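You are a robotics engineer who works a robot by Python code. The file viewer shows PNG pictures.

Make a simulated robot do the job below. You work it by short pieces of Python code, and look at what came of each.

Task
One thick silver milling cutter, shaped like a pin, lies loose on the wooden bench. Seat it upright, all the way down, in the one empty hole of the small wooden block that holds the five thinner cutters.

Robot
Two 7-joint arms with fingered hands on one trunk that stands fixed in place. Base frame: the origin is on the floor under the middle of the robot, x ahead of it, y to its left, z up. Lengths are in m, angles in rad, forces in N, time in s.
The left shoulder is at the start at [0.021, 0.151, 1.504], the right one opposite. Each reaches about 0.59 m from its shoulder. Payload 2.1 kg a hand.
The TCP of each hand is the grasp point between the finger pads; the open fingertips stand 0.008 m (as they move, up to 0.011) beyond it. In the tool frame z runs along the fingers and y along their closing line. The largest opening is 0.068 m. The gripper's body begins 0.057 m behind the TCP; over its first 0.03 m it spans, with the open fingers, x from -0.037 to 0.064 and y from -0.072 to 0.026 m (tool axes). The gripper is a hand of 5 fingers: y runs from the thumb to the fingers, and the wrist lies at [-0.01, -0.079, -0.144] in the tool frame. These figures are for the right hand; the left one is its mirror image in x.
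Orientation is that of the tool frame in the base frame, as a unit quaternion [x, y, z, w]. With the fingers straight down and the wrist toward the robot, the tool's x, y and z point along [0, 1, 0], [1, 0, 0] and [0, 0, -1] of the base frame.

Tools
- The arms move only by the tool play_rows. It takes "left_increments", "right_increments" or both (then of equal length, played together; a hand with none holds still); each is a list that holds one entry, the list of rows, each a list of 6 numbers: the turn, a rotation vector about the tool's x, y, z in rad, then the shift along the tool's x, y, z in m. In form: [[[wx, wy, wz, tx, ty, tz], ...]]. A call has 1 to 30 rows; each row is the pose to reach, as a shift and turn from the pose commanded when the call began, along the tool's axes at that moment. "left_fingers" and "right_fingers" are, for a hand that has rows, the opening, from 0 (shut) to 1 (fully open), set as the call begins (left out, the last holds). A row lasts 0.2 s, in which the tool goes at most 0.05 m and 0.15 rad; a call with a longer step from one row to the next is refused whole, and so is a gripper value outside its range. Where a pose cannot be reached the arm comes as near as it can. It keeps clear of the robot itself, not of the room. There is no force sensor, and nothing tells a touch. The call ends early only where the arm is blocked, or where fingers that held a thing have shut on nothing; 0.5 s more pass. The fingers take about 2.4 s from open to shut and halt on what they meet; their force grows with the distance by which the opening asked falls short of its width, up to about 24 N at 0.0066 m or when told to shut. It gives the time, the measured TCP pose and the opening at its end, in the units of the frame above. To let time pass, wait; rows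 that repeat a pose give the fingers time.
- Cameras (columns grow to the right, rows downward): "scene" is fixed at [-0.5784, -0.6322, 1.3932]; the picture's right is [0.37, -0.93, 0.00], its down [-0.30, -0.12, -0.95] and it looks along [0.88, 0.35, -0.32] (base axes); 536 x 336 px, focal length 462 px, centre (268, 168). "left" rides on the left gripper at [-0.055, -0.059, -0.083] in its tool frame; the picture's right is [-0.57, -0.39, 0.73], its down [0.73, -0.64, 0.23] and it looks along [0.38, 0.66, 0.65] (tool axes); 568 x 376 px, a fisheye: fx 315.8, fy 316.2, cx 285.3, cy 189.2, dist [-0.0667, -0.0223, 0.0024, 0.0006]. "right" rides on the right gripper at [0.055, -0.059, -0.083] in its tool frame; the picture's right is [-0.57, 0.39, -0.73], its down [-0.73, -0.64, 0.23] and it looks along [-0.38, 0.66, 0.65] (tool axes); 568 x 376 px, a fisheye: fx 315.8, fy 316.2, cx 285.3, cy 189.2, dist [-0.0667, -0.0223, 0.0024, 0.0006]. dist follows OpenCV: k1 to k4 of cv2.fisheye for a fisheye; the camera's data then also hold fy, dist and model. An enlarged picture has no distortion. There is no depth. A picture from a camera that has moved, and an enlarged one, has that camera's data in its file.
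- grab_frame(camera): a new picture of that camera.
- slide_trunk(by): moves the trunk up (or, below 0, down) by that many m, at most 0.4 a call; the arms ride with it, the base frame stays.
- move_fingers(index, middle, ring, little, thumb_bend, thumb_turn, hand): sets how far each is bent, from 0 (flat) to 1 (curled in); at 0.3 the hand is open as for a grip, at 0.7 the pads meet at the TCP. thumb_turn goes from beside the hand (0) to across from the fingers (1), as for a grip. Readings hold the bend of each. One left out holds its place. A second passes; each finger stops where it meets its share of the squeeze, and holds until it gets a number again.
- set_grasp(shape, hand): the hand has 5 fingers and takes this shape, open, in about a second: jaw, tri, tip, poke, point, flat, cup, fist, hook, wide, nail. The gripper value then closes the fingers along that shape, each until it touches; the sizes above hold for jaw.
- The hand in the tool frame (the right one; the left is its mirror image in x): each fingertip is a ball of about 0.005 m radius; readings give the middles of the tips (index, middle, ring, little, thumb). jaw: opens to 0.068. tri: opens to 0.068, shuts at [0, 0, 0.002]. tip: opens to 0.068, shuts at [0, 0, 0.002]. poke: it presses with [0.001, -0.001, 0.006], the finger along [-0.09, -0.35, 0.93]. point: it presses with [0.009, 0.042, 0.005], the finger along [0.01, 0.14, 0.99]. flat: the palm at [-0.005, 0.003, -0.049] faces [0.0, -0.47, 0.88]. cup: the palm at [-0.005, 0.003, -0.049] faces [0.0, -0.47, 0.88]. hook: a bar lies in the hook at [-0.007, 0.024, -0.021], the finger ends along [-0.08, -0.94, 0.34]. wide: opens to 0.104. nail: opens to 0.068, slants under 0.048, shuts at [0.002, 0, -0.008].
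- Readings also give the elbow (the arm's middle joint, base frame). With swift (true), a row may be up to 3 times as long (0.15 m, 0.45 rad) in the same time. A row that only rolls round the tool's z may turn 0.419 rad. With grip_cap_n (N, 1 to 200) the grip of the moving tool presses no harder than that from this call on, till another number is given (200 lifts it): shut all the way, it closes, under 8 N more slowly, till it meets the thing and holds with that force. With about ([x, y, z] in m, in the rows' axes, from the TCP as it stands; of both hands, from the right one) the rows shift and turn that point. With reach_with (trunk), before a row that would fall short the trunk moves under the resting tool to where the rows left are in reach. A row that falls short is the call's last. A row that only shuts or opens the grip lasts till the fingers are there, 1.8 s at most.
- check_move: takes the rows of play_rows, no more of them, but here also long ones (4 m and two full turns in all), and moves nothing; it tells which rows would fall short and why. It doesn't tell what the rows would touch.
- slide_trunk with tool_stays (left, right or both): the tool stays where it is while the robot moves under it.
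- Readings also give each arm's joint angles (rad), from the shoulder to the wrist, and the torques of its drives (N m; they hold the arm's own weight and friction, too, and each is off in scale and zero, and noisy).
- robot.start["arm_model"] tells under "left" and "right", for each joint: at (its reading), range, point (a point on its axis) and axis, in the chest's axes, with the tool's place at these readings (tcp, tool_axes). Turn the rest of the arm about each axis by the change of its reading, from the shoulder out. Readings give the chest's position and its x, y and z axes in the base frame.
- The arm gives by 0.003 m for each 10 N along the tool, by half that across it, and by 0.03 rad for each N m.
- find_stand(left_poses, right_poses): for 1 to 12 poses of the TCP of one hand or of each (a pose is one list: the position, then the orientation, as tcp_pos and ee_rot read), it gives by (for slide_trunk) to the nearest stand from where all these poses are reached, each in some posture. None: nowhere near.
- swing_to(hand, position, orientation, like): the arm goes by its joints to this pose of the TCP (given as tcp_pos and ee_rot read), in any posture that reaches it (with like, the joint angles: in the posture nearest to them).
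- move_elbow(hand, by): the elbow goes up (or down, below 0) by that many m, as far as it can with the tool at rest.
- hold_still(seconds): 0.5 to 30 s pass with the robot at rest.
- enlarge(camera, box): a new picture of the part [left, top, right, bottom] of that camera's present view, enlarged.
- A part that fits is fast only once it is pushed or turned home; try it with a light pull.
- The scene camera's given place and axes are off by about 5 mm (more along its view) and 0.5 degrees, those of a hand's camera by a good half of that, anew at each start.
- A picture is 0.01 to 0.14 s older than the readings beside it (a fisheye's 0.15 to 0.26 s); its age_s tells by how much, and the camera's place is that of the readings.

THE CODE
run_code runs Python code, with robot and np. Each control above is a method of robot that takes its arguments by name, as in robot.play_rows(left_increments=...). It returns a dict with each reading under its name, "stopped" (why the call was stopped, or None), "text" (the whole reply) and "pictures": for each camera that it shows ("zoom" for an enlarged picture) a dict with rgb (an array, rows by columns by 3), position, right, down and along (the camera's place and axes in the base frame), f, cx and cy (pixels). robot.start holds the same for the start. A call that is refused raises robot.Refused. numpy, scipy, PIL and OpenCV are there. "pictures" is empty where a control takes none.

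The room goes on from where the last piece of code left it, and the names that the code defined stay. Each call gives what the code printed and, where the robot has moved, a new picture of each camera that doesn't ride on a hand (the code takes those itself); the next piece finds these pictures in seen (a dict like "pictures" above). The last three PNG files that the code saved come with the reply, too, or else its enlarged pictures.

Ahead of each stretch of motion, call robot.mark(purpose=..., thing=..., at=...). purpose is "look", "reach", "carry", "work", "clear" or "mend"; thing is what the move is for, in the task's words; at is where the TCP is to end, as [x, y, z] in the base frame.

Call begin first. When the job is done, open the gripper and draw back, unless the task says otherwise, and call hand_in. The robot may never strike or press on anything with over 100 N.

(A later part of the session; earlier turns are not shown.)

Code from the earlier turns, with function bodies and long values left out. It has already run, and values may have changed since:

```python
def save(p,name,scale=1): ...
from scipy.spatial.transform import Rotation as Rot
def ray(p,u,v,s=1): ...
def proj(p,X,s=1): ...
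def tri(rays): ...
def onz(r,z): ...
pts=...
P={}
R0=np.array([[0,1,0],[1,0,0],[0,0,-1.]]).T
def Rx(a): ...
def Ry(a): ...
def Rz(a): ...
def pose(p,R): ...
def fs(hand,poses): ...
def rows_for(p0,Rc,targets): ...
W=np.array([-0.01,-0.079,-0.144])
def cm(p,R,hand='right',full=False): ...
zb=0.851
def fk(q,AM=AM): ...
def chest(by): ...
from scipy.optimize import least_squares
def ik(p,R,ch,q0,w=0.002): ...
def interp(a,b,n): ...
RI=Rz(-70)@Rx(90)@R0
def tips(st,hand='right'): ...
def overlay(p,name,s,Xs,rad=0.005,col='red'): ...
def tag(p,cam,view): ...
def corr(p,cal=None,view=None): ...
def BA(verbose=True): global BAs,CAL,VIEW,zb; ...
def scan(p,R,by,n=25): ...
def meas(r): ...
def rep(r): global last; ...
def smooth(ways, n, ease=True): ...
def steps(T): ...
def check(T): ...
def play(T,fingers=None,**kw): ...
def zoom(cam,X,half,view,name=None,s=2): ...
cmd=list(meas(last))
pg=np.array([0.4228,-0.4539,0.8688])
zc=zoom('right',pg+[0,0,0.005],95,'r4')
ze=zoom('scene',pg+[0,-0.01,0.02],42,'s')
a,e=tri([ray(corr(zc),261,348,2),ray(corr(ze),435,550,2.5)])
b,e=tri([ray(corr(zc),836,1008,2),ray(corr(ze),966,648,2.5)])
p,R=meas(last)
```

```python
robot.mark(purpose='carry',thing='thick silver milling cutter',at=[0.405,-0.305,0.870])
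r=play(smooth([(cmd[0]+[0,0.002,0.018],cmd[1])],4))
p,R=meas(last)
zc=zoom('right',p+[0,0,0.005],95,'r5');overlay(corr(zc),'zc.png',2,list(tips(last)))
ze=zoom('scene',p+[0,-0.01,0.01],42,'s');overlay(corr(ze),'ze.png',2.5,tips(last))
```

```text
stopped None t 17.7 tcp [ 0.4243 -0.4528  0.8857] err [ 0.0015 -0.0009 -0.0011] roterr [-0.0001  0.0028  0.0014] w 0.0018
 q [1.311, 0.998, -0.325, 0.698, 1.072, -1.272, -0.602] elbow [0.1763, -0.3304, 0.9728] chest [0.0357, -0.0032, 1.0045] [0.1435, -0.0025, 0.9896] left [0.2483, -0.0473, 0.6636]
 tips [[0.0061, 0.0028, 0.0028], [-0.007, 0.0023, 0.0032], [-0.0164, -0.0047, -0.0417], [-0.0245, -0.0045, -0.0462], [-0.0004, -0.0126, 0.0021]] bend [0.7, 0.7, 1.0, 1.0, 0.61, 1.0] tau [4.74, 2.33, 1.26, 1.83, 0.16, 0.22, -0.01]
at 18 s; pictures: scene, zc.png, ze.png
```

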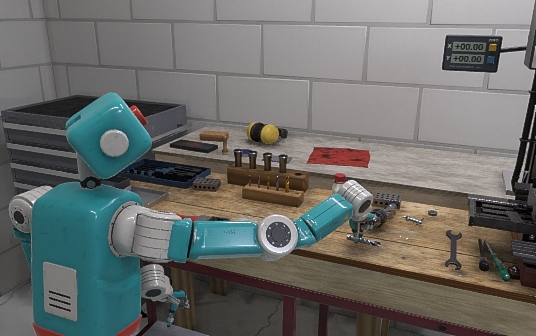

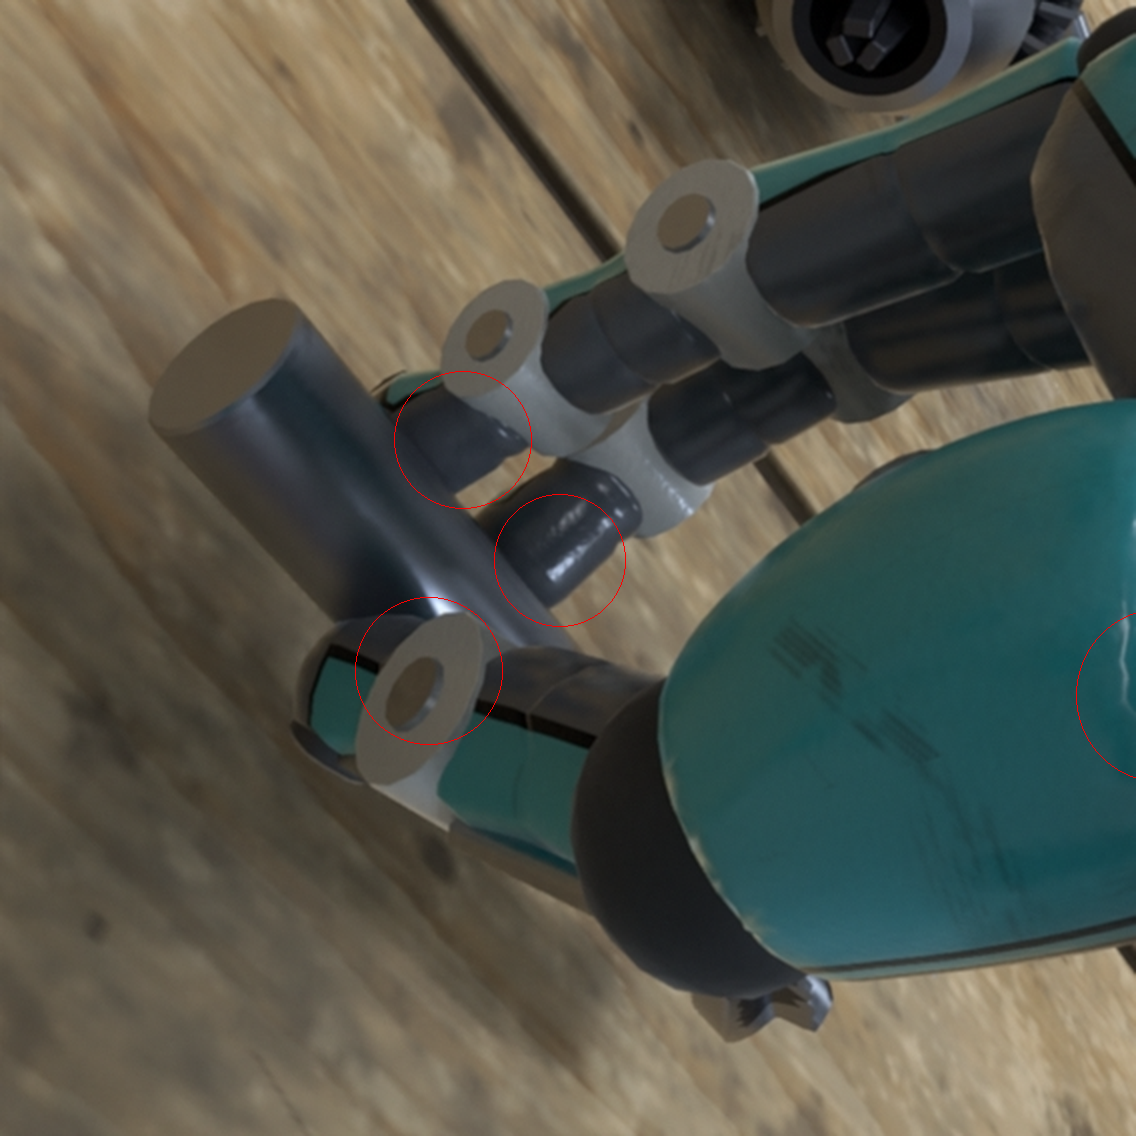

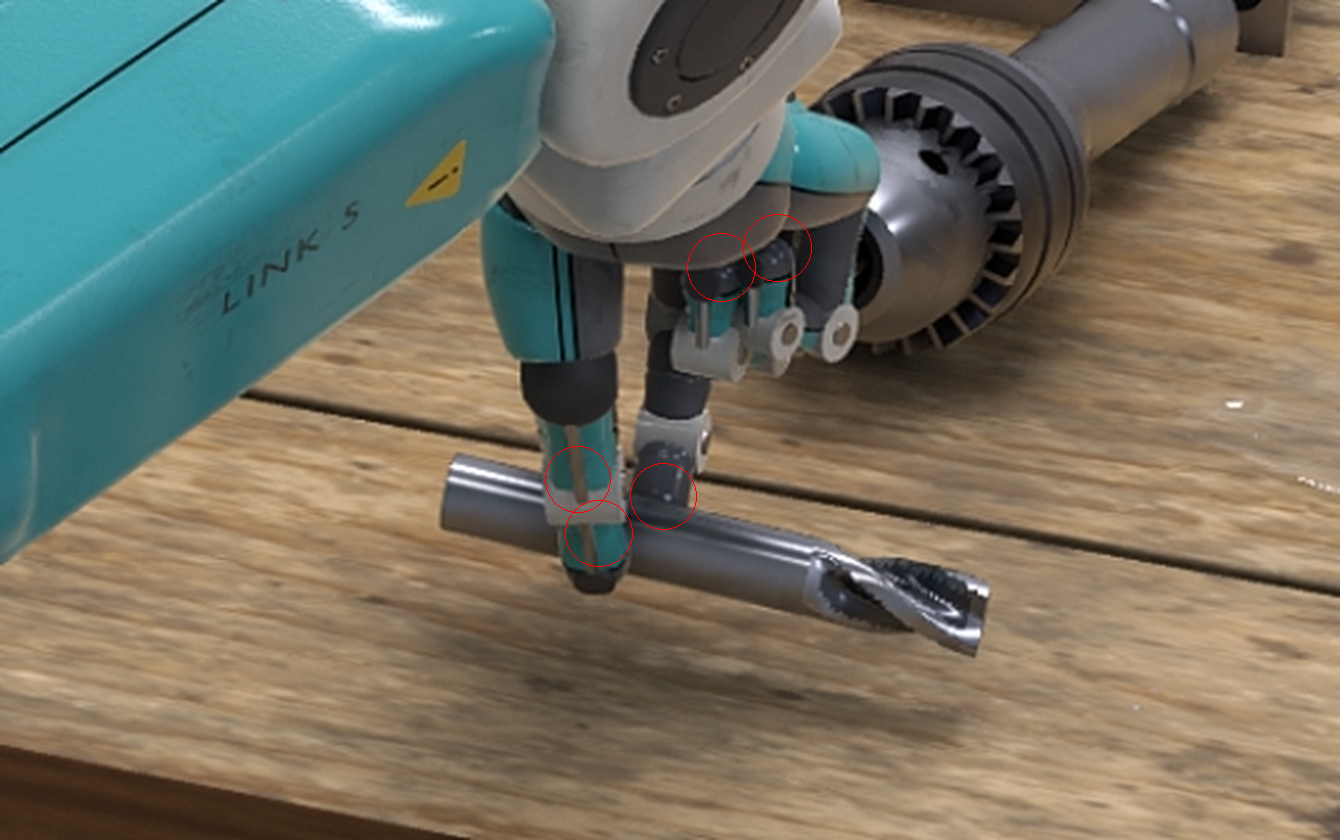

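```python
a,e=tri([ray(corr(zc),226,366,2),ray(corr(ze),450,491,2.5)]);print(a,e)
b,e=tri([ray(corr(zc),768,992,2),ray(corr(ze),982,615,2.5)]);print(b,e)
p,R=meas(last);at,bt=R.T@(a-p),R.T@(b-p);print(at,bt)
cmd=list(meas(last))
def align(u,v):
    u=u/np.linalg.norm(u);v=np.array(v,float)/np.linalg.norm(v);c=np.cross(u,v);return Rot.from_rotvec(c/np.linalg.norm(c)*np.arctan2(np.linalg.norm(c),u@v)).as_matrix()
d=a-b;dl=d*[1,1,0];print('droop',np.degrees(np.arcsin(d[2]/np.linalg.norm(d))))
for al in (75,85,95):
    RP=Rz(al)@align(d,dl)@R
    ctr=np.array([0.418,-0.305,0.866])
    pp=ctr-RP@((at+bt)/2)
    ax=RP@(at-bt);ax/=np.linalg.norm(ax)
    R2=Rz(al-180)@R0;p2=ctr-ax*0.024+[0,0,0.004]
    seq=[(cmd[0]+[-0.015,0.06,0.01],Rz(al/2)@R),(pp,RP),(pp+[0,0,0.03],RP),(ctr+[0,0,0.04],Rz(al-90)@R0),(p2+[0,0,0.03],R2),(p2,R2),(p2+[0,0,0.04],R2),(np.array([0.5,-0.26,0.98]),Rz(-80)@Rx(45)@R0),(P['hole']+[0,0,0.08],RI),(P['hole']+[0,0,0.038],RI)]
    print(al,pp,np.linalg.norm(pp+RP@W-[0.052,-0.151,1.002]))
    check(seq)
    q=np.array(last['right_joint angles']);ch=(np.array(last['chest position']),np.array(last['chest axes']).T)
    way=[tuple(cmd)]+seq
    for A,B in zip(way[:-1],way[1:]):
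        for p_,R_ in interp(A,B,4):
            q,e1,e2,pt=ik(p_,R_,ch,q)
        print(np.array(B[0]),np.round(q,2),round(e1,4),round(e2,3),'elbow',pt[3],'wrist',pt[5])
```

```text
[ 0.4178 -0.4289  0.8817] [0.0006 0.0006]
[ 0.4201 -0.509   0.8755] [0.0009 0.0009]
[ 0.024  -0.0069  0.0026] [-0.0558 -0.005   0.0118]
droop 4.447503693350104
75 [ 0.4033 -0.2955  0.8718] 0.396562104034722
(np.float64(0.11129275393394934), 1.5764212580564074)
every row is in reach
right fingertips at the last pose, as now bent (base frame): [[0.61, -0.235, 0.939], [0.61, -0.235, 0.926], [0.565, -0.242, 0.917], [0.562, -0.245, 0.909], [0.604, -0.22, 0.932]]
[ 0.4093 -0.3928  0.8957] [ 1.42  0.94 -0.31  0.6   1.27 -1.62 -1.17] 0.0 0.0 elbow [ 0.1899 -0.3229  0.9861] wrist [ 0.3397 -0.4521  1.0325]
[ 0.4033 -0.2955  0.8718] [ 1.17  0.85 -0.29  0.97  1.49 -1.81 -1.39] 0.0 0.0 elbow [ 0.1947 -0.31    0.9457] wrist [ 0.3739 -0.3825  1.0084]
[ 0.4033 -0.2955  0.9018] [ 1.28  0.84 -0.3   0.95  1.48 -1.87 -1.34] 0.0 0.0 elbow [ 0.2008 -0.3092  0.9612] wrist [ 0.3739 -0.3825  1.0384]
[ 0.418 -0.305  0.906] [ 1.    0.87 -0.22  1.65  0.74 -1.71  0.39] 0.0 0.0 elbow [ 0.1793 -0.3147  0.9259] wrist [ 0.339  -0.2941  1.0499]
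[ 0.4414 -0.3105  0.9   ] [ 1.7   0.54 -1.23  0.75  0.67 -2.01  1.8 ] 0.0 0.0 elbow [ 0.2528 -0.2435  1.0073] wrist [ 0.4523 -0.2315  1.0439]
[ 0.4414 -0.3105  0.87  ] [ 1.62  0.56 -1.23  0.79  0.68 -1.96  1.86] 0.0 0.0 elbow [ 0.251  -0.2469  0.9912] wrist [ 0.4523 -0.2315  1.0139]
[ 0.4414 -0.3105  0.91  ] [ 1.74  0.54 -1.29  0.73  0.72 -2.01  1.8 ] 0.0 0.0 elbow [ 0.2531 -0.242   1.0154] wrist [ 0.4523 -0.2315  1.0539]
[ 0.5  -0.26  0.98] [ 1.64  0.84 -1.13  1.54  0.58 -1.59  2.14] 0.0 0.0 elbow [ 0.2169 -0.2982  1.0007] wrist [ 0.3792 -0.2009  1.0748]
[ 0.6084 -0.2356  0.9739] [ 1.39  0.53 -1.01  0.92 -0.28 -0.58  2.92] 0.0 0.0 elbow [ 0.2461 -0.2436  0.9508] wrist [ 0.4461 -0.2104  0.9641]
[ 0.6084 -0.2356  0.9319] [ 1.24  0.45 -0.81  0.82 -0.55 -0.49  3.  ] 0.0 0.0 elbow [ 0.2438 -0.2289  0.9246] wrist [ 0.4461 -0.2104  0.9221]
85 [ 0.4019 -0.2982  0.8718] 0.4117978497602838
(np.float64(0.11129275393394934), 1.5764212580564076)
every row is in reach
right fingertips at the last pose, as now bent (base frame): [[0.61, -0.235, 0.939], [0.61, -0.235, 0.926], [0.565, -0.242, 0.917], [0.562, -0.245, 0.909], [0.604, -0.22, 0.932]]
[ 0.4093 -0.3928  0.8957] [ 1.67  0.86 -0.43  0.24  1.2  -1.62 -1.41] 0.0004 0.006 elbow [ 0.2044 -0.3103  1.0178] wrist [ 0.3442 -0.457   1.0325]
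[ 0.4019 -0.2982  0.8718] [ 1.71  0.62 -0.36  0.03  1.07 -1.9  -2.01] 0.0029 0.046 elbow [ 0.2362 -0.2712  1.0248] wrist [ 0.397  -0.394   1.0067]
[ 0.4019 -0.2982  0.9018] [ 1.8   0.62 -0.19  0.03  0.87 -1.95 -1.96] 0.0026 0.04 elbow [ 0.2317 -0.2736  1.0418] wrist [ 0.3959 -0.3932  1.0372]
[ 0.418 -0.305  0.906] [ 1.88  0.49  0.47  0.03 -0.28 -1.57 -0.46] 0.0252 0.411 elbow [ 0.2341 -0.2646  1.0551] wrist [ 0.4166 -0.3527  1.069 ]
[ 0.442  -0.3064  0.9   ] [ 1.8   0.19  0.31  0.03 -0.97 -1.71  1.39] 0.0069 0.113 elbow [ 0.2633 -0.1998  1.0453] wrist [ 0.4639 -0.2319  1.046 ]
[ 0.442  -0.3064  0.87  ] [ 1.73  0.19  0.35  0.03 -1.   -1.66  1.44] 0.0074 0.122 elbow [ 0.2658 -0.2006  1.0292] wrist [ 0.4661 -0.2317  1.0152]
[ 0.442  -0.3064  0.91  ] [ 1.83  0.19  0.37  0.03 -1.04 -1.73  1.38] 0.0066 0.108 elbow [ 0.262  -0.2009  1.05  ] wrist [ 0.4627 -0.2318  1.0562]
[ 0.5  -0.26  0.98] [ 1.99  0.11  0.5   0.03 -1.01 -1.42  1.54] 0.0247 0.398 elbow [ 0.2545 -0.1879  1.0826] wrist [ 0.4532 -0.2017  1.1226]
[ 0.6084 -0.2356  0.9739] [ 1.63  0.16  0.15  0.03 -1.57 -0.11  3.  ] 0.0228 0.067 elbow [ 0.2697 -0.1891  1.0092] wrist [ 0.4678 -0.2178  0.9745]
[ 0.6084 -0.2356  0.9319] [ 1.13  0.26 -0.25  0.82 -0.63 -0.36  2.53] 0.0 0.0 elbow [ 0.2439 -0.2016  0.9048] wrist [ 0.4461 -0.2104  0.9221]
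95 [ 0.401  -0.3011  0.8718] 0.42634929116732767
(np.float64(0.11129275393394934), 1.5764212580564074)
right hand would fall short: row 1, 2 (row 1: the arm is stretched; short by 0.009 m and 0.14 rad; another posture of the arm reaches the last pose; with reach_with the robot looks for a place from which the rows are in reach)
right fingertips at the last pose, as now bent (base frame): [[0.61, -0.235, 0.939], [0.61, -0.235, 0.926], [0.565, -0.242, 0.917], [0.562, -0.245, 0.909], [0.604, -0.22, 0.932]]
[ 0.4093 -0.3928  0.8957] [ 1.69  0.88 -0.67  0.24  1.43 -1.62 -1.47] 0.0025 0.041 elbow [ 0.2045 -0.3102  1.0179] wrist [ 0.3444 -0.4569  1.0324]
[ 0.401  -0.3011  0.8718] [ 1.67  0.71 -1.07  0.24  1.81 -1.92 -2.03] 0.0006 0.01 elbow [ 0.234  -0.2765  1.0056] wrist [ 0.4012 -0.392   1.0088]
[ 0.401  -0.3011  0.9018] [ 1.77  0.71 -1.24  0.24  1.94 -1.95 -1.99] 0.0011 0.017 elbow [ 0.2333 -0.2761  1.0213] wrist [ 0.3997 -0.3913  1.039 ]
[ 0.418 -0.305  0.906] [ 1.87  0.54 -0.67  0.03  0.97 -1.58 -0.64] 0.0229 0.373 elbow [ 0.2428 -0.2507  1.0524] wrist [ 0.4105 -0.3648  1.0644]
[ 0.4418 -0.3022  0.9   ] [ 1.81  0.2  -0.2   0.03 -0.44 -1.68  1.25] 0.0107 0.176 elbow [ 0.265  -0.1889  1.0474] wrist [ 0.4637 -0.2317  1.0484]
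[ 0.4418 -0.3022  0.87  ] [ 1.73  0.19  0.06  0.03 -0.68 -1.63  1.29] 0.0113 0.185 elbow [ 0.2668 -0.1941  1.0316] wrist [ 0.4661 -0.2312  1.0172]
[ 0.4418 -0.3022  0.91  ] [ 1.83  0.19  0.21  0.03 -0.85 -1.69  1.23] 0.0104 0.17 elbow [ 0.2622 -0.1975  1.0525] wrist [ 0.4624 -0.2317  1.0587]
[ 0.5  -0.26  0.98] [ 1.99  0.11  0.43  0.03 -0.94 -1.42  1.54] 0.0247 0.398 elbow [ 0.2544 -0.1866  1.0833] wrist [ 0.4532 -0.2017  1.1226]
[ 0.6084 -0.2356  0.9739] [ 1.63  0.16  0.15  0.03 -1.57 -0.11  3.  ] 0.0228 0.067 elbow [ 0.2697 -0.1891  1.0092] wrist [ 0.4678 -0.2178  0.9745]
[ 0.6084 -0.2356  0.9319] [ 1.13  0.26 -0.25  0.82 -0.63 -0.36  2.53] 0.0 0.0 elbow [ 0.2439 -0.2016  0.9048] wrist [ 0.4461 -0.2104  0.9221]
at 18 s; pictures: scene
```

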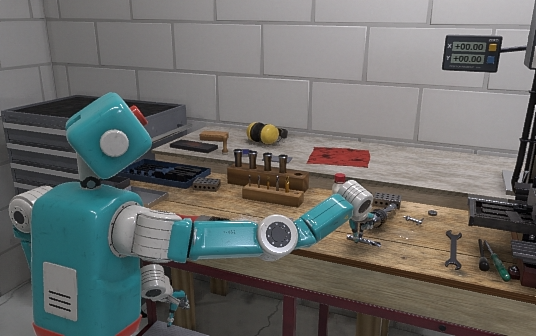

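```python
al=80
RP=Rz(al)@Ry(3)@Rot.from_rotvec(0.85*Rot.from_matrix(align(d,dl)).as_rotvec()).as_matrix()@R
ctr=np.array([0.414,-0.305,0.8648])
pp=ctr-RP@((at+bt)/2);print(pp,np.linalg.norm(pp+RP@W-[0.052,-0.151,1.002]))
robot.mark(purpose='carry',thing='thick silver milling cutter',at=[float(x) for x in pp])
T=smooth([([0.405,-0.37,0.90],Rz(20)@R),(pp+[0,0,0.035],RP),(pp,RP)],18)
if check(T):
    r=play(T)
    p,R=meas(last)
    zc=zoom('right',p+[0,0,0.005],95,'r6');overlay(corr(zc),'zc.png',2,list(tips(last)))
    ze=zoom('scene',p+[0,-0.01,0.01],42,'s');overlay(corr(ze),'ze.png',2.5,tips(last))
    h6=tag(robot.grab_frame(camera='right')['pictures']['right'],'right','r6');save(h6,'h.png',2)
```

```text
[ 0.3987 -0.2966  0.8705] 0.39929630079526085
(np.float64(0.01523652557636868), 0.14177341076629818)
every row is in reach
right fingertips at the last pose, as now bent (base frame): [[0.391, -0.29, 0.868], [0.404, -0.292, 0.869], [0.407, -0.302, 0.915], [0.414, -0.302, 0.92], [0.395, -0.306, 0.869]]
stopped None t 22.4 tcp [ 0.3948 -0.2936  0.8696] err [-0.0039  0.003  -0.0009] roterr [0.003  0.0017 0.0016] w 0.0014
 q [1.183, 0.862, -0.342, 1.012, 1.517, -1.855, -1.414] elbow [0.1927, -0.3104, 0.9484] chest [0.0358, -0.0027, 1.0045] [0.1436, -0.0021, 0.9896] left [0.2483, -0.0473, 0.6636]
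 tips [[0.0034, 0.0026, 0.0031], [-0.0052, 0.0023, 0.0019], [-0.0167, -0.0033, -0.0424], [-0.0242, -0.0026, -0.047], [-0.0007, -0.0137, 0.0021]] bend [0.7, 0.71, 1.0, 1.0, 0.62, 1.0] tau [5.64, 2.46, 1.58, 1.23, 0.2, 0.03, -0.04]
at 22 s; pictures: scene, zc.png, ze.png, h.png
```

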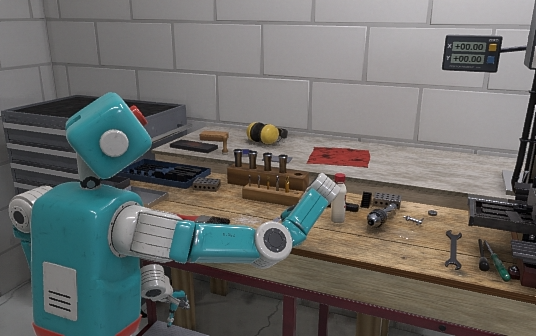

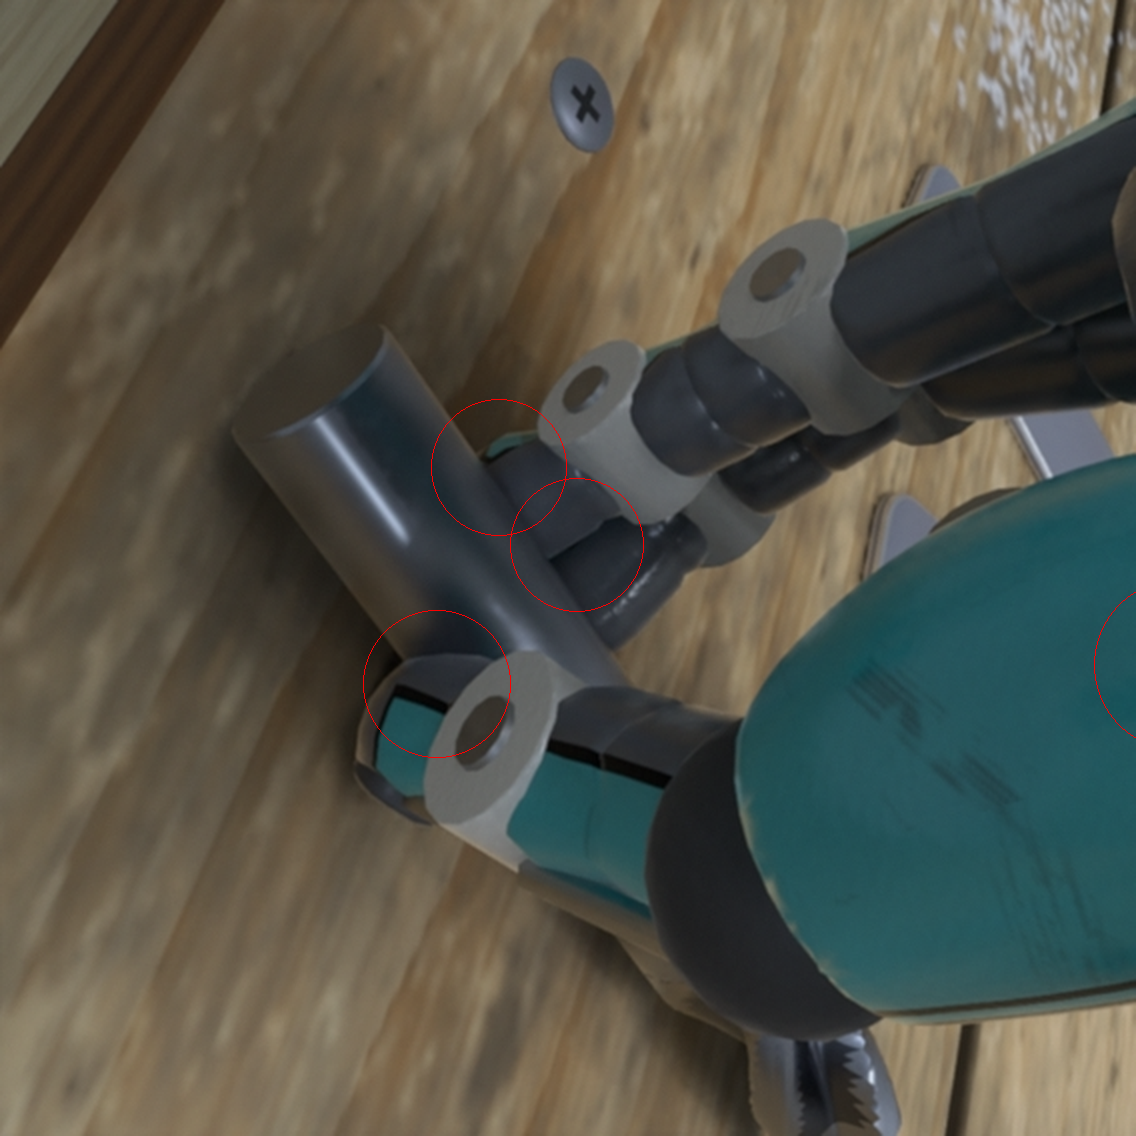

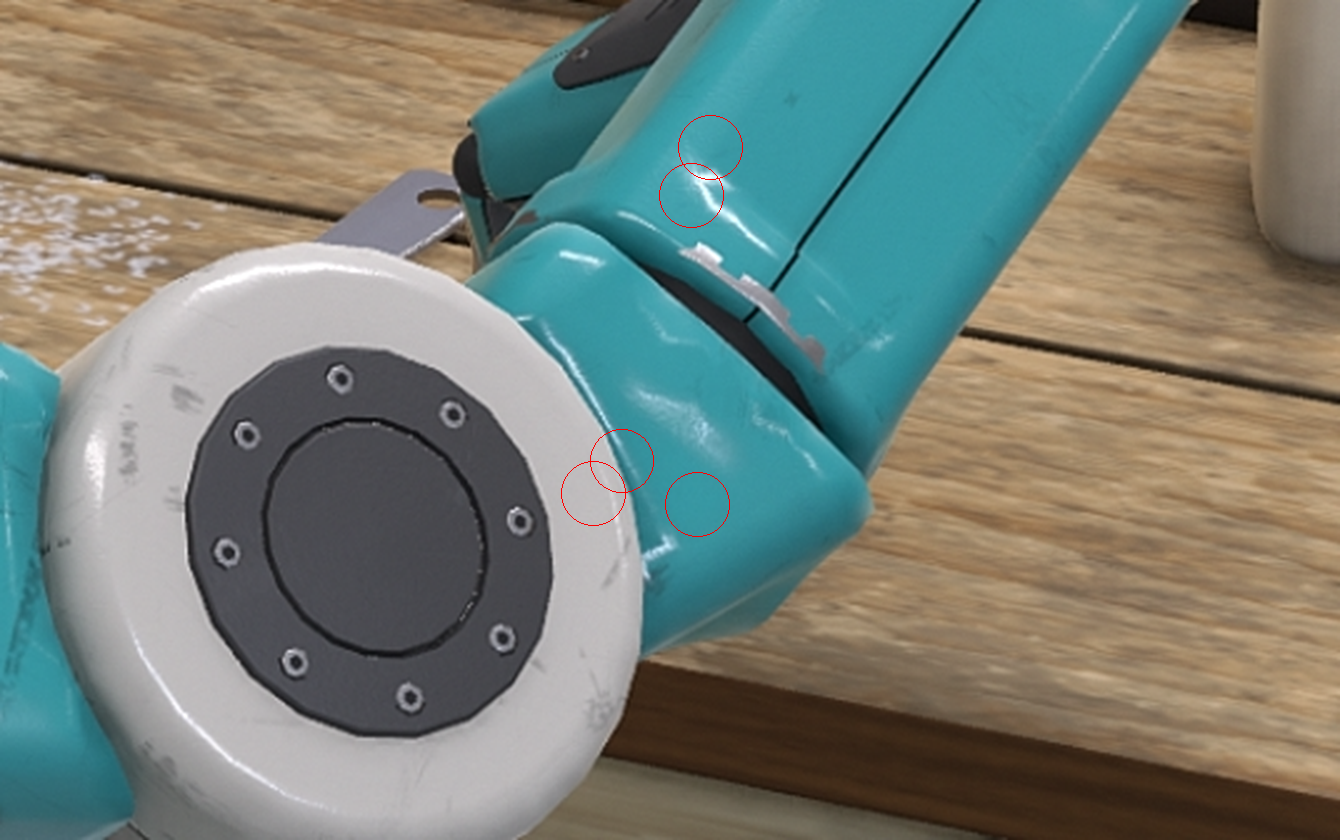

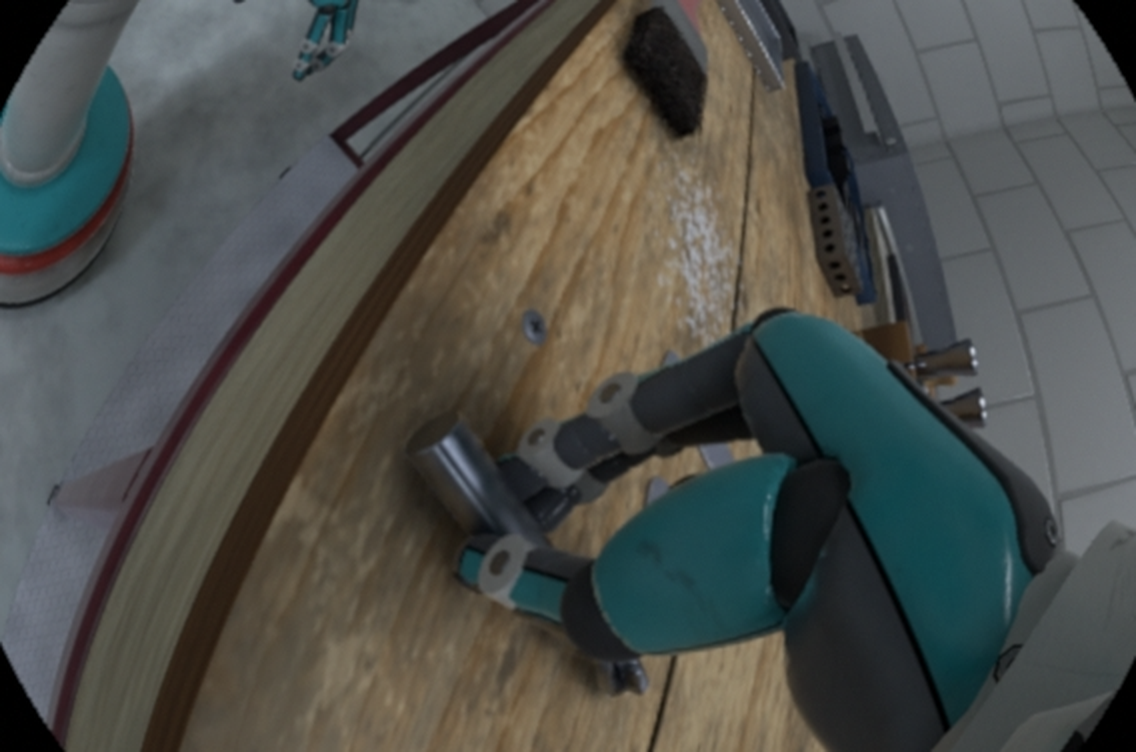

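```python
pts['screw2'].append((zc,586,104,2));BA(False)
def linedist(r,a,u):
    o,d=r;n=np.cross(d,u);return (a-o)@n/np.linalg.norm(n)
def fitcyl(edges,ends,a0,b0,rad=0.006,L=0.0805):
    def f(x):
        a=x[:3];b=x[3:];u=(b-a)/np.linalg.norm(b-a)
        res=[abs(linedist(r,a,u))-rad for r in edges]
        for r,which,w in ends:
            res+=list(w*np.cross((a,b)[which]-r[0],r[1]))
        res.append(np.linalg.norm(b-a)-L)
        return np.array(res)*1e3
    s=least_squares(f,np.r_[a0,b0],x_scale=0.001)
    return s.x[:3],s.x[3:],np.sqrt(np.mean(s.fun**2))
c=corr(zc)
print(fitcyl([ray(c,u,v,2) for u,v in [(233,432),(400,658),(387,328),(628,686)]],[(ray(c,310,383,2),0,1),(ray(corr(h6),623,678,2),1,0.2)],p+R@at,p+R@bt))
c=corr(pts['shankend'][-1][0])
print('ref',fitcyl([ray(c,u,v,2) for u,v in [(312,389),(568,652),(434,282),(808,702)]],[(ray(c,372,332,2),0,1)],P['shankend'],P['fluteend']))
print('edge',onz(ray(corr(zc),222,0,2),zb),onz(ray(corr(zc),0,348,2),zb))
```

```text
cal {'scene': array([-0.0068, -0.0034, -0.0022, -0.0022, -0.0055, -0.0071]), 'right': array([-0.0001, -0.0022, -0.0027, -0.0023,  0.0023,  0.006 ]), 'left': array([ 0.003 , -0.0005,  0.0016, -0.0003,  0.0017,  0.0027])} 
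views {'l0': array([ 0.0001, -0.    ,  0.    , -0.    ,  0.0002,  0.0002]), 'r0': array([ 0.    ,  0.0006, -0.0002, -0.0003, -0.0003,  0.0006]), 'r1': array([ 0.0005, -0.0001,  0.0001, -0.0001,  0.0021,  0.0005]), 'r2': array([-0.0005,  0.0003, -0.    , -0.0015, -0.0013, -0.0004]), 'r3': array([ 0.0003, -0.0005,  0.0001,  0.0009,  0.0005, -0.0002]), 'r6': array([-0.0004, -0.0004, -0.0001,  0.0008, -0.0008, -0.    ])} 
zb 0.8592407594584417 +- 0.0006699524766264272 cost 36.64811749770318 n 150 sd hole [0.0009 0.0006 0.0007]
(array([ 0.3741, -0.2933,  0.8647]), array([ 0.4522, -0.3128,  0.8635]), np.float64(0.056197424261491026))
ref (array([ 0.4264, -0.4308,  0.8626]), array([ 0.4261, -0.5113,  0.8615]), np.float64(0.012163878629535331))
edge [ 0.3571 -0.2712  0.8592] [ 0.3572 -0.3021  0.8592]
at 22 s; pictures: none, as the robot has not moved
```

```python
cmd=list(meas(last))
r=play([(cmd[0]-[0,0,0.001],cmd[1])])
robot.mark(purpose='clear',thing='thick silver milling cutter',at=[float(x) for x in cmd[0]])
r=play([tuple(cmd)],fingers=0.40)
p,R=meas(last)
zc=zoom('right',p+R@[-0.015,-0.005,0.005],105,'r7');overlay(corr(zc),'zc.png',2,list(tips(last)))
```

```text
stopped None t 22.8 tcp [ 0.3949 -0.2937  0.8697] err [ 0.0001 -0.0001  0.0011] roterr [-0.0002 -0.002  -0.    ] w 0.0014
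 q [1.185, 0.862, -0.342, 1.012, 1.517, -1.855, -1.414] elbow [0.1927, -0.3104, 0.9484] chest [0.0358, -0.0027, 1.0045] [0.1437, -0.0021, 0.9896] left [0.2484, -0.0473, 0.6636]
 tips [[0.0034, 0.0026, 0.0031], [-0.0066, 0.0029, 0.0024], [-0.0167, -0.0033, -0.0424], [-0.0242, -0.0026, -0.047], [-0.0007, -0.0137, 0.0021]] bend [0.7, 0.71, 1.0, 1.0, 0.62, 1.0] tau [5.67, 2.11, 1.54, 1.44, 0.22, 0.06, -0.01]
stopped None t 24.1 tcp [ 0.3966 -0.2937  0.8699] err [ 0.0018 -0.0001  0.0013] roterr [-0.0002 -0.002  -0.    ] w 0.0274
 q [1.183, 0.862, -0.342, 1.011, 1.515, -1.854, -1.417] elbow [0.1901, -0.3123, 0.9454] chest [0.0357, -0.0027, 1.0045] [0.1436, -0.002, 0.9896] left [0.2484, -0.0473, 0.6636]
 tips [[0.0067, 0.0181, 0.0034], [-0.006, 0.0189, 0.0032], [-0.0169, -0.0053, -0.0366], [-0.0245, -0.0047, -0.0421], [0.0001, -0.019, 0.0013]] bend [0.54, 0.53, 0.96, 0.98, 0.53, 1.0] tau [5.3, 2.13, 1.39, 1.36, 0.18, 0.05, 0.0]
at 24 s; pictures: scene, zc.png
```

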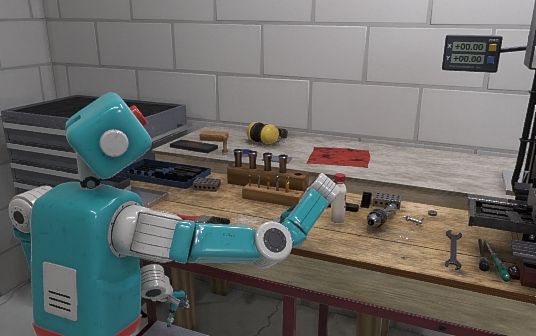

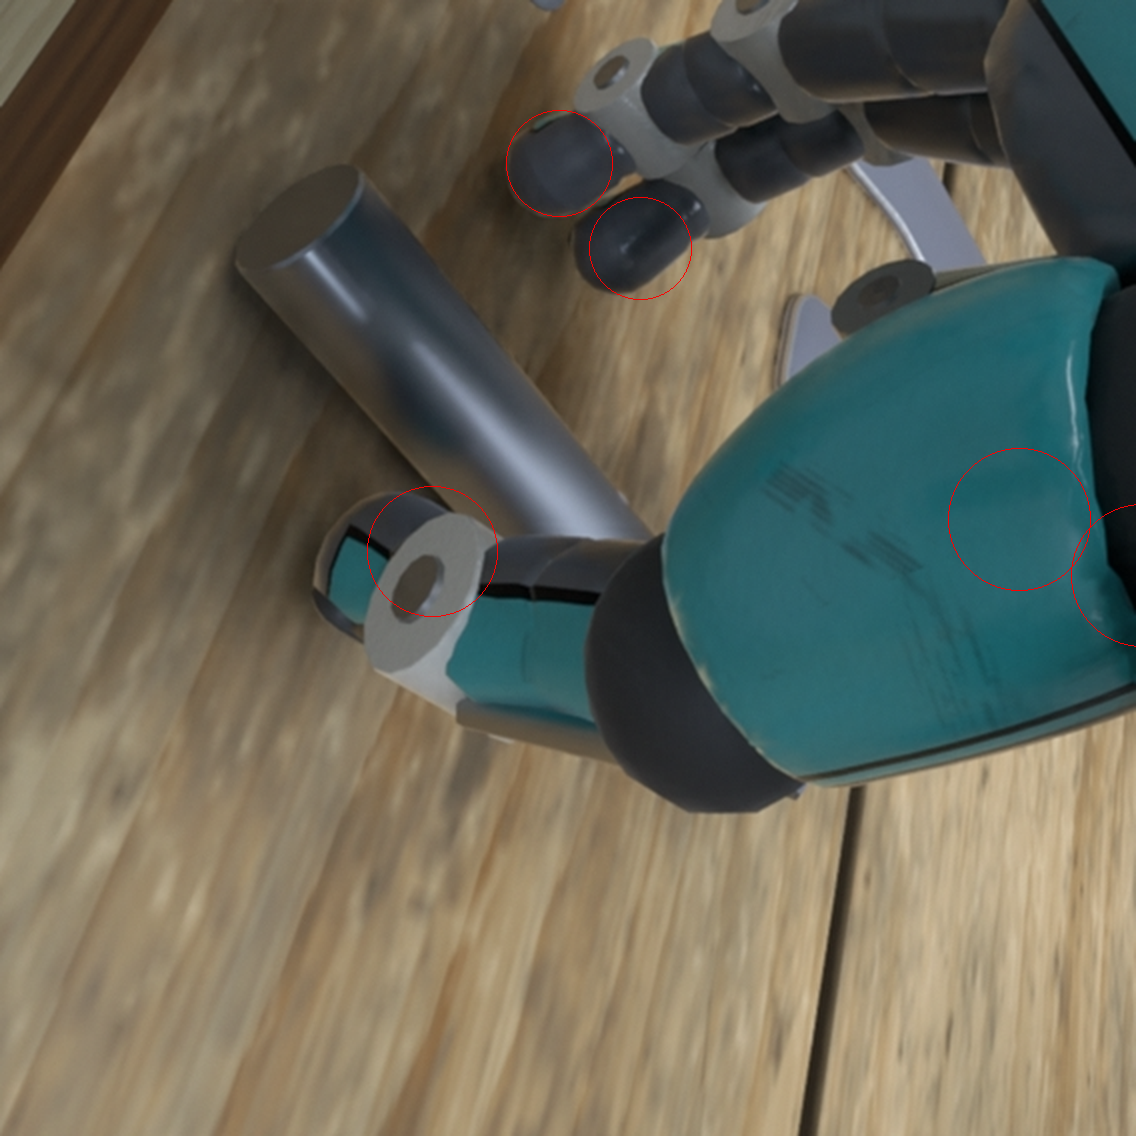

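```python
c=corr(zc)
ed=[ray(c,u,v,2) for u,v in [(238,272),(455,513),(360,169),(652,538)]]
print(fitcyl(ed,[(ray(c,298,217,2),0,1)],p+R@at,p+R@bt))
zc0=zb+0.006
a=onz(ray(c,298,217,2),zc0)
def axis_pt(c,l1,l2,s,z):
    # plane halfway between the two outline planes, cut with height z -> direction
    n=[np.cross(ray(c,*l[0],s)[1],ray(c,*l[1],s)[1]) for l in (l1,l2)];n=[x/np.linalg.norm(x) for x in n]
    m=n[0]+n[1];u=np.cross(m,[0,0,1]);return u/np.linalg.norm(u)
u=axis_pt(c,[(238,272),(455,513)],[(360,169),(652,538)],2,zc0);u*=np.sign(u[0]);print(a,u,np.degrees(np.arctan2(u[1],u[0])))
b=a+0.0805*u
R2=np.array([u,np.cross([0,0,-1],u),[0,0,-1]]).T
p2=b-0.016*u;p2[2]=0.8697;print(b,p2)
cmd=list(meas(last))
n=26;T=[]
rv=Rot.from_matrix(Rz(90)@R2@cmd[1].T).as_rotvec()
Rm=Rz(90)@R2
yaw0=np.degrees(np.arctan2(cmd[1][1,1],cmd[1][0,1]));yaw1=np.degrees(np.arctan2(R2[1,1],R2[0,1]))
tilt0=Rot.from_matrix((Rz(yaw0)@R0).T@cmd[1]).as_rotvec()
def trap(s,a=0.12):
    s=np.clip(s,0,1);v=1/(1-a)
    return 0.5*v*s*s/a if s<a else (1-0.5*v*(1-s)**2/a if s>1-a else v*(s-a/2))
n=28;end=p2+[0,0,0.016]
for s in np.arange(1,n+1)/n:
    w=trap((s-0.08)/0.92)
    pos=cmd[0]+(end-cmd[0])*w
    pos[2]=cmd[0][2]+0.028*np.sin(min(1,s/0.18)*np.pi/2)-0.012*(0.5-0.5*np.cos(np.pi*np.clip((s-0.7)/0.3,0,1)))
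    T.append((pos,Rz(yaw0+(yaw1-yaw0)*w)@R0@Rot.from_rotvec(tilt0*(1-w)).as_matrix()))
print(yaw0,yaw1)
robot.mark(purpose='reach',thing='thick silver milling cutter (flute end)',at=[float(x) for x in p2])
if check(T+[(p2,R2)]):
    r=play(T)
    p,R=meas(last)
    zc=zoom('right',p+R@[-0.015,0,0.018],105,'r8');overlay(corr(zc),'zc.png',2,list(tips(last))+[a,b])
    ze=zoom('scene',p+[0,0,-0.01],42,'s');overlay(corr(ze),'ze.png',2.5,list(tips(last))+[a,b])
    h8=tag(robot.grab_frame(camera='right')['pictures']['right'],'right','r8');save(h8,'h.png',2)
```

```text
(array([ 0.3721, -0.2953,  0.8636]), array([ 0.4516, -0.3069,  0.8601]), np.float64(0.009511819031419988))
[ 0.3711 -0.2962  0.8652] [ 0.9846 -0.175  -0.    ] -10.080977468660906
[ 0.4503 -0.3103  0.8652] [ 0.4346 -0.3075  0.8697]
80.3467228522664 -100.0809774686609
(np.float64(0.016199999999999992), 0.13891161825200524)
right hand would fall short: row 28, 29 (row 28: the arm is stretched; short by 0.002 m and 3.264 rad; another posture of the arm reaches the last pose; with reach_with the robot looks for a place from which the rows are in reach)
right fingertips at the last pose, as now bent (base frame): [[0.437, -0.326, 0.868], [0.425, -0.325, 0.868], [0.418, -0.299, 0.907], [0.411, -0.298, 0.912], [0.438, -0.289, 0.868]]
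at 24 s; pictures: scene
```

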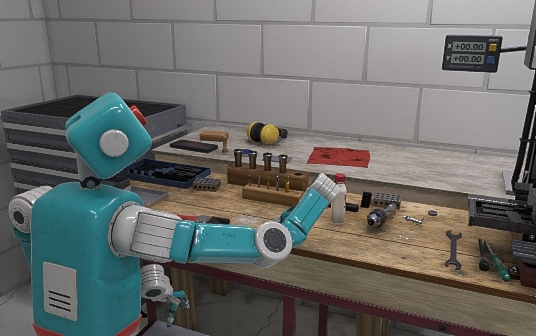

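```python
def rows_for(p0,Rc,targets):
    out=[];prev=np.zeros(3)
    for p,R in targets:
        v=Rot.from_matrix(Rc.T@R).as_rotvec();m=np.linalg.norm(v)
        if m>1e-6:
            v2=v/m*(m-2*np.pi)
            if np.linalg.norm(v2-prev)<np.linalg.norm(v-prev): v=v2
        prev=v
        out.append(list(map(float,np.r_[v,Rc.T@(np.array(p)-p0)])))
    return out
if check(T+[(p2,R2)]):
    r=play(T)
    p,R=meas(last)
    zc=zoom('right',p+R@[-0.015,0,0.018],105,'r8');overlay(corr(zc),'zc.png',2,list(tips(last))+[a,b])
    ze=zoom('scene',p+[0,0,-0.01],42,'s');overlay(corr(ze),'ze.png',2.5,list(tips(last))+[a,b])
    h8=tag(robot.grab_frame(camera='right')['pictures']['right'],'right','r8');save(h8,'h.png',2)
```

```text
(np.float64(0.016199999999999992), 0.13891161825200524)
every row is in reach
right fingertips at the last pose, as now bent (base frame): [[0.437, -0.326, 0.868], [0.425, -0.325, 0.868], [0.418, -0.299, 0.907], [0.411, -0.298, 0.912], [0.438, -0.289, 0.868]]
stopped None t 30.2 tcp [ 0.4359 -0.3065  0.8851] err [ 0.0013  0.001  -0.0008] roterr [ 0.002  -0.0002 -0.0043] w 0.0273
 q [1.634, 0.653, -1.23, 1.009, 0.726, -2.037, 1.855] elbow [0.2408, -0.2656, 0.9956] chest [0.0353, -0.0032, 1.0038] [0.1441, -0.0016, 0.9896] left [0.2483, -0.0473, 0.6636]
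 tips [[0.0067, 0.0181, 0.0034], [-0.006, 0.0189, 0.0032], [-0.0169, -0.0053, -0.0366], [-0.0239, -0.0059, -0.0409], [0.0001, -0.019, 0.0013]] bend [0.54, 0.53, 0.95, 0.96, 0.53, 1.0] tau [6.87, -0.21, 1.57, 0.41, -0.23, 0.0, -0.04]
at 30 s; pictures: scene, zc.png, ze.png, h.png
```

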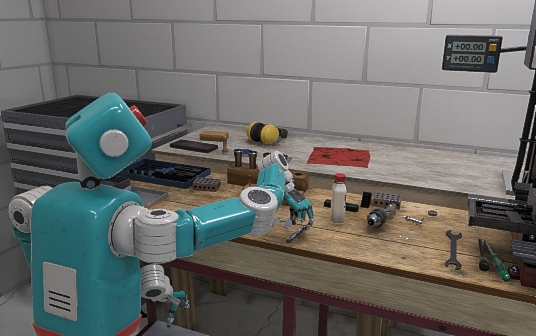

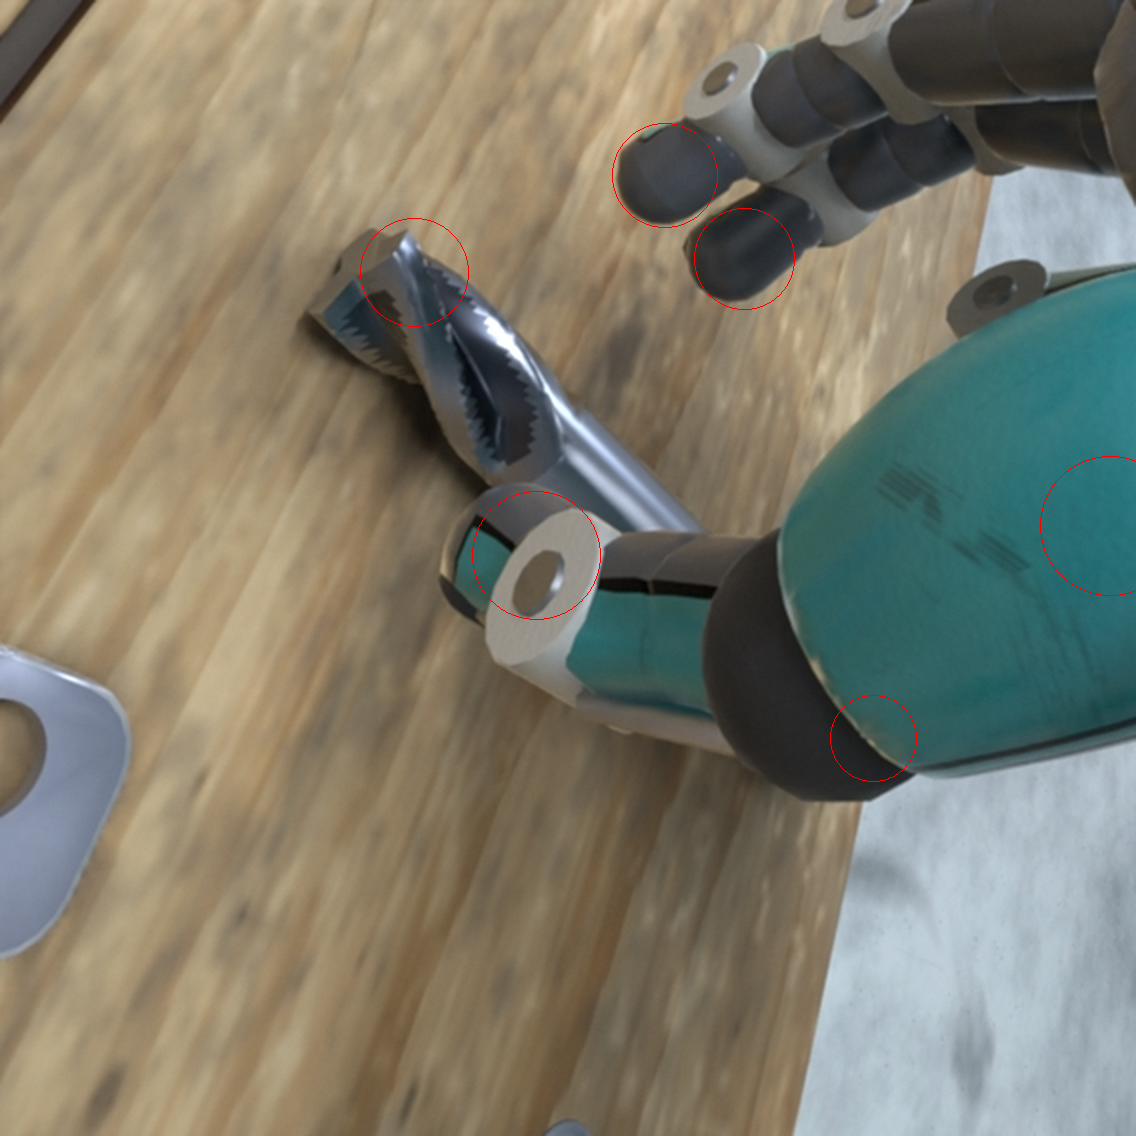

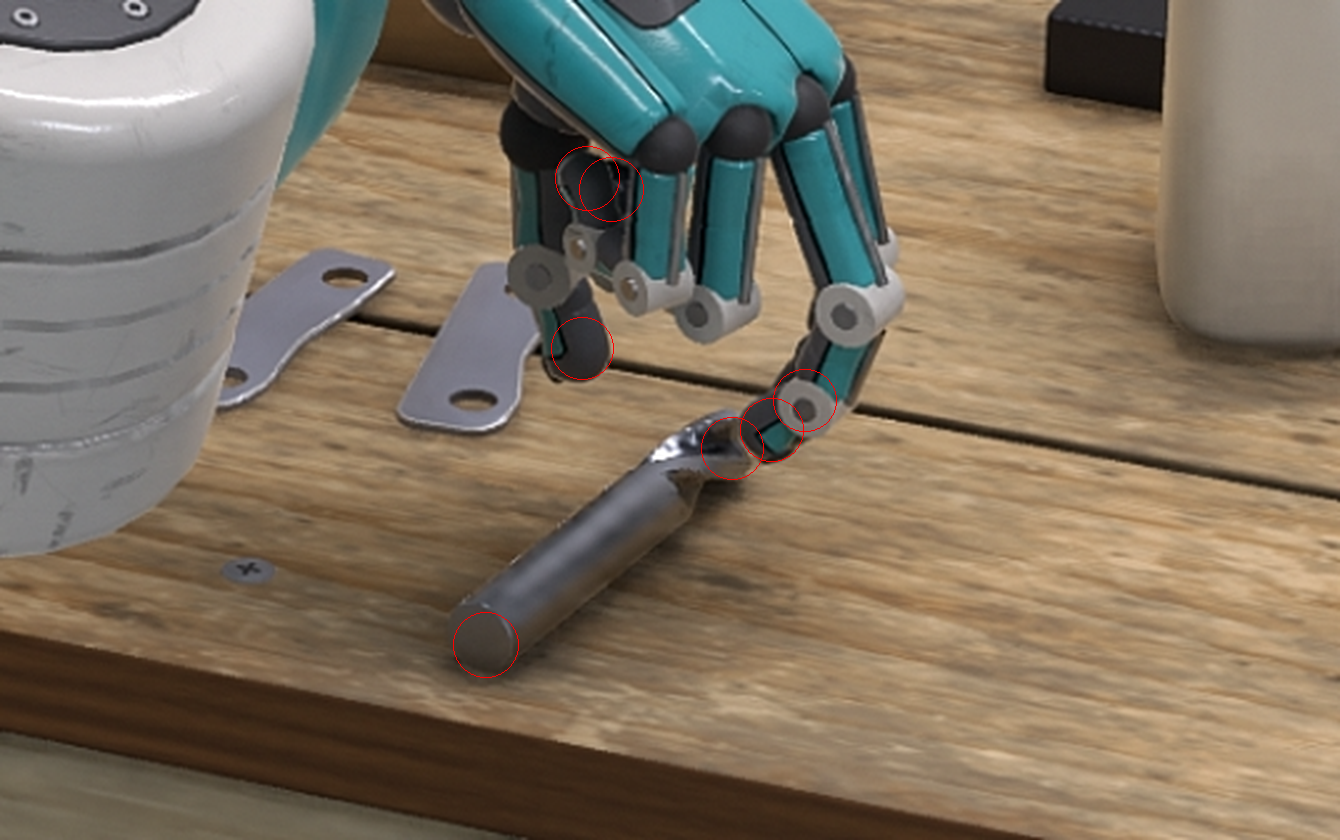

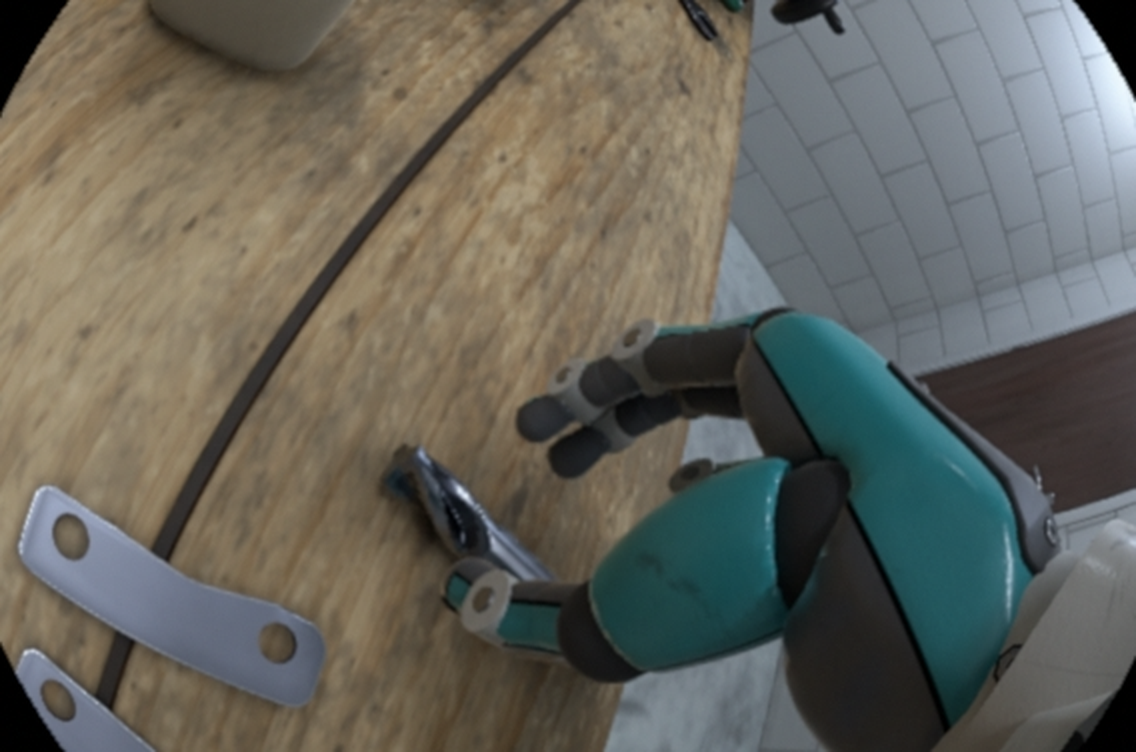

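```python
st8=last;zc8=zc;ze8=ze
z8a=zoom('right',P['s2a'],48,'r8','a.png')
z8b=zoom('right',(P['s2b']+P['s1b'])/2,60,'r8','b.png')
z8c=tag(robot.enlarge(camera='right',box=[190,296,270,376])['pictures']['zoom'],'right','r8');save(z8c,'c.png',2)
print(proj(corr(h8),P['screw2']))
```

```text
[258.1076 398.8929]
at 30 s; pictures: a.png, b.png, c.png
```

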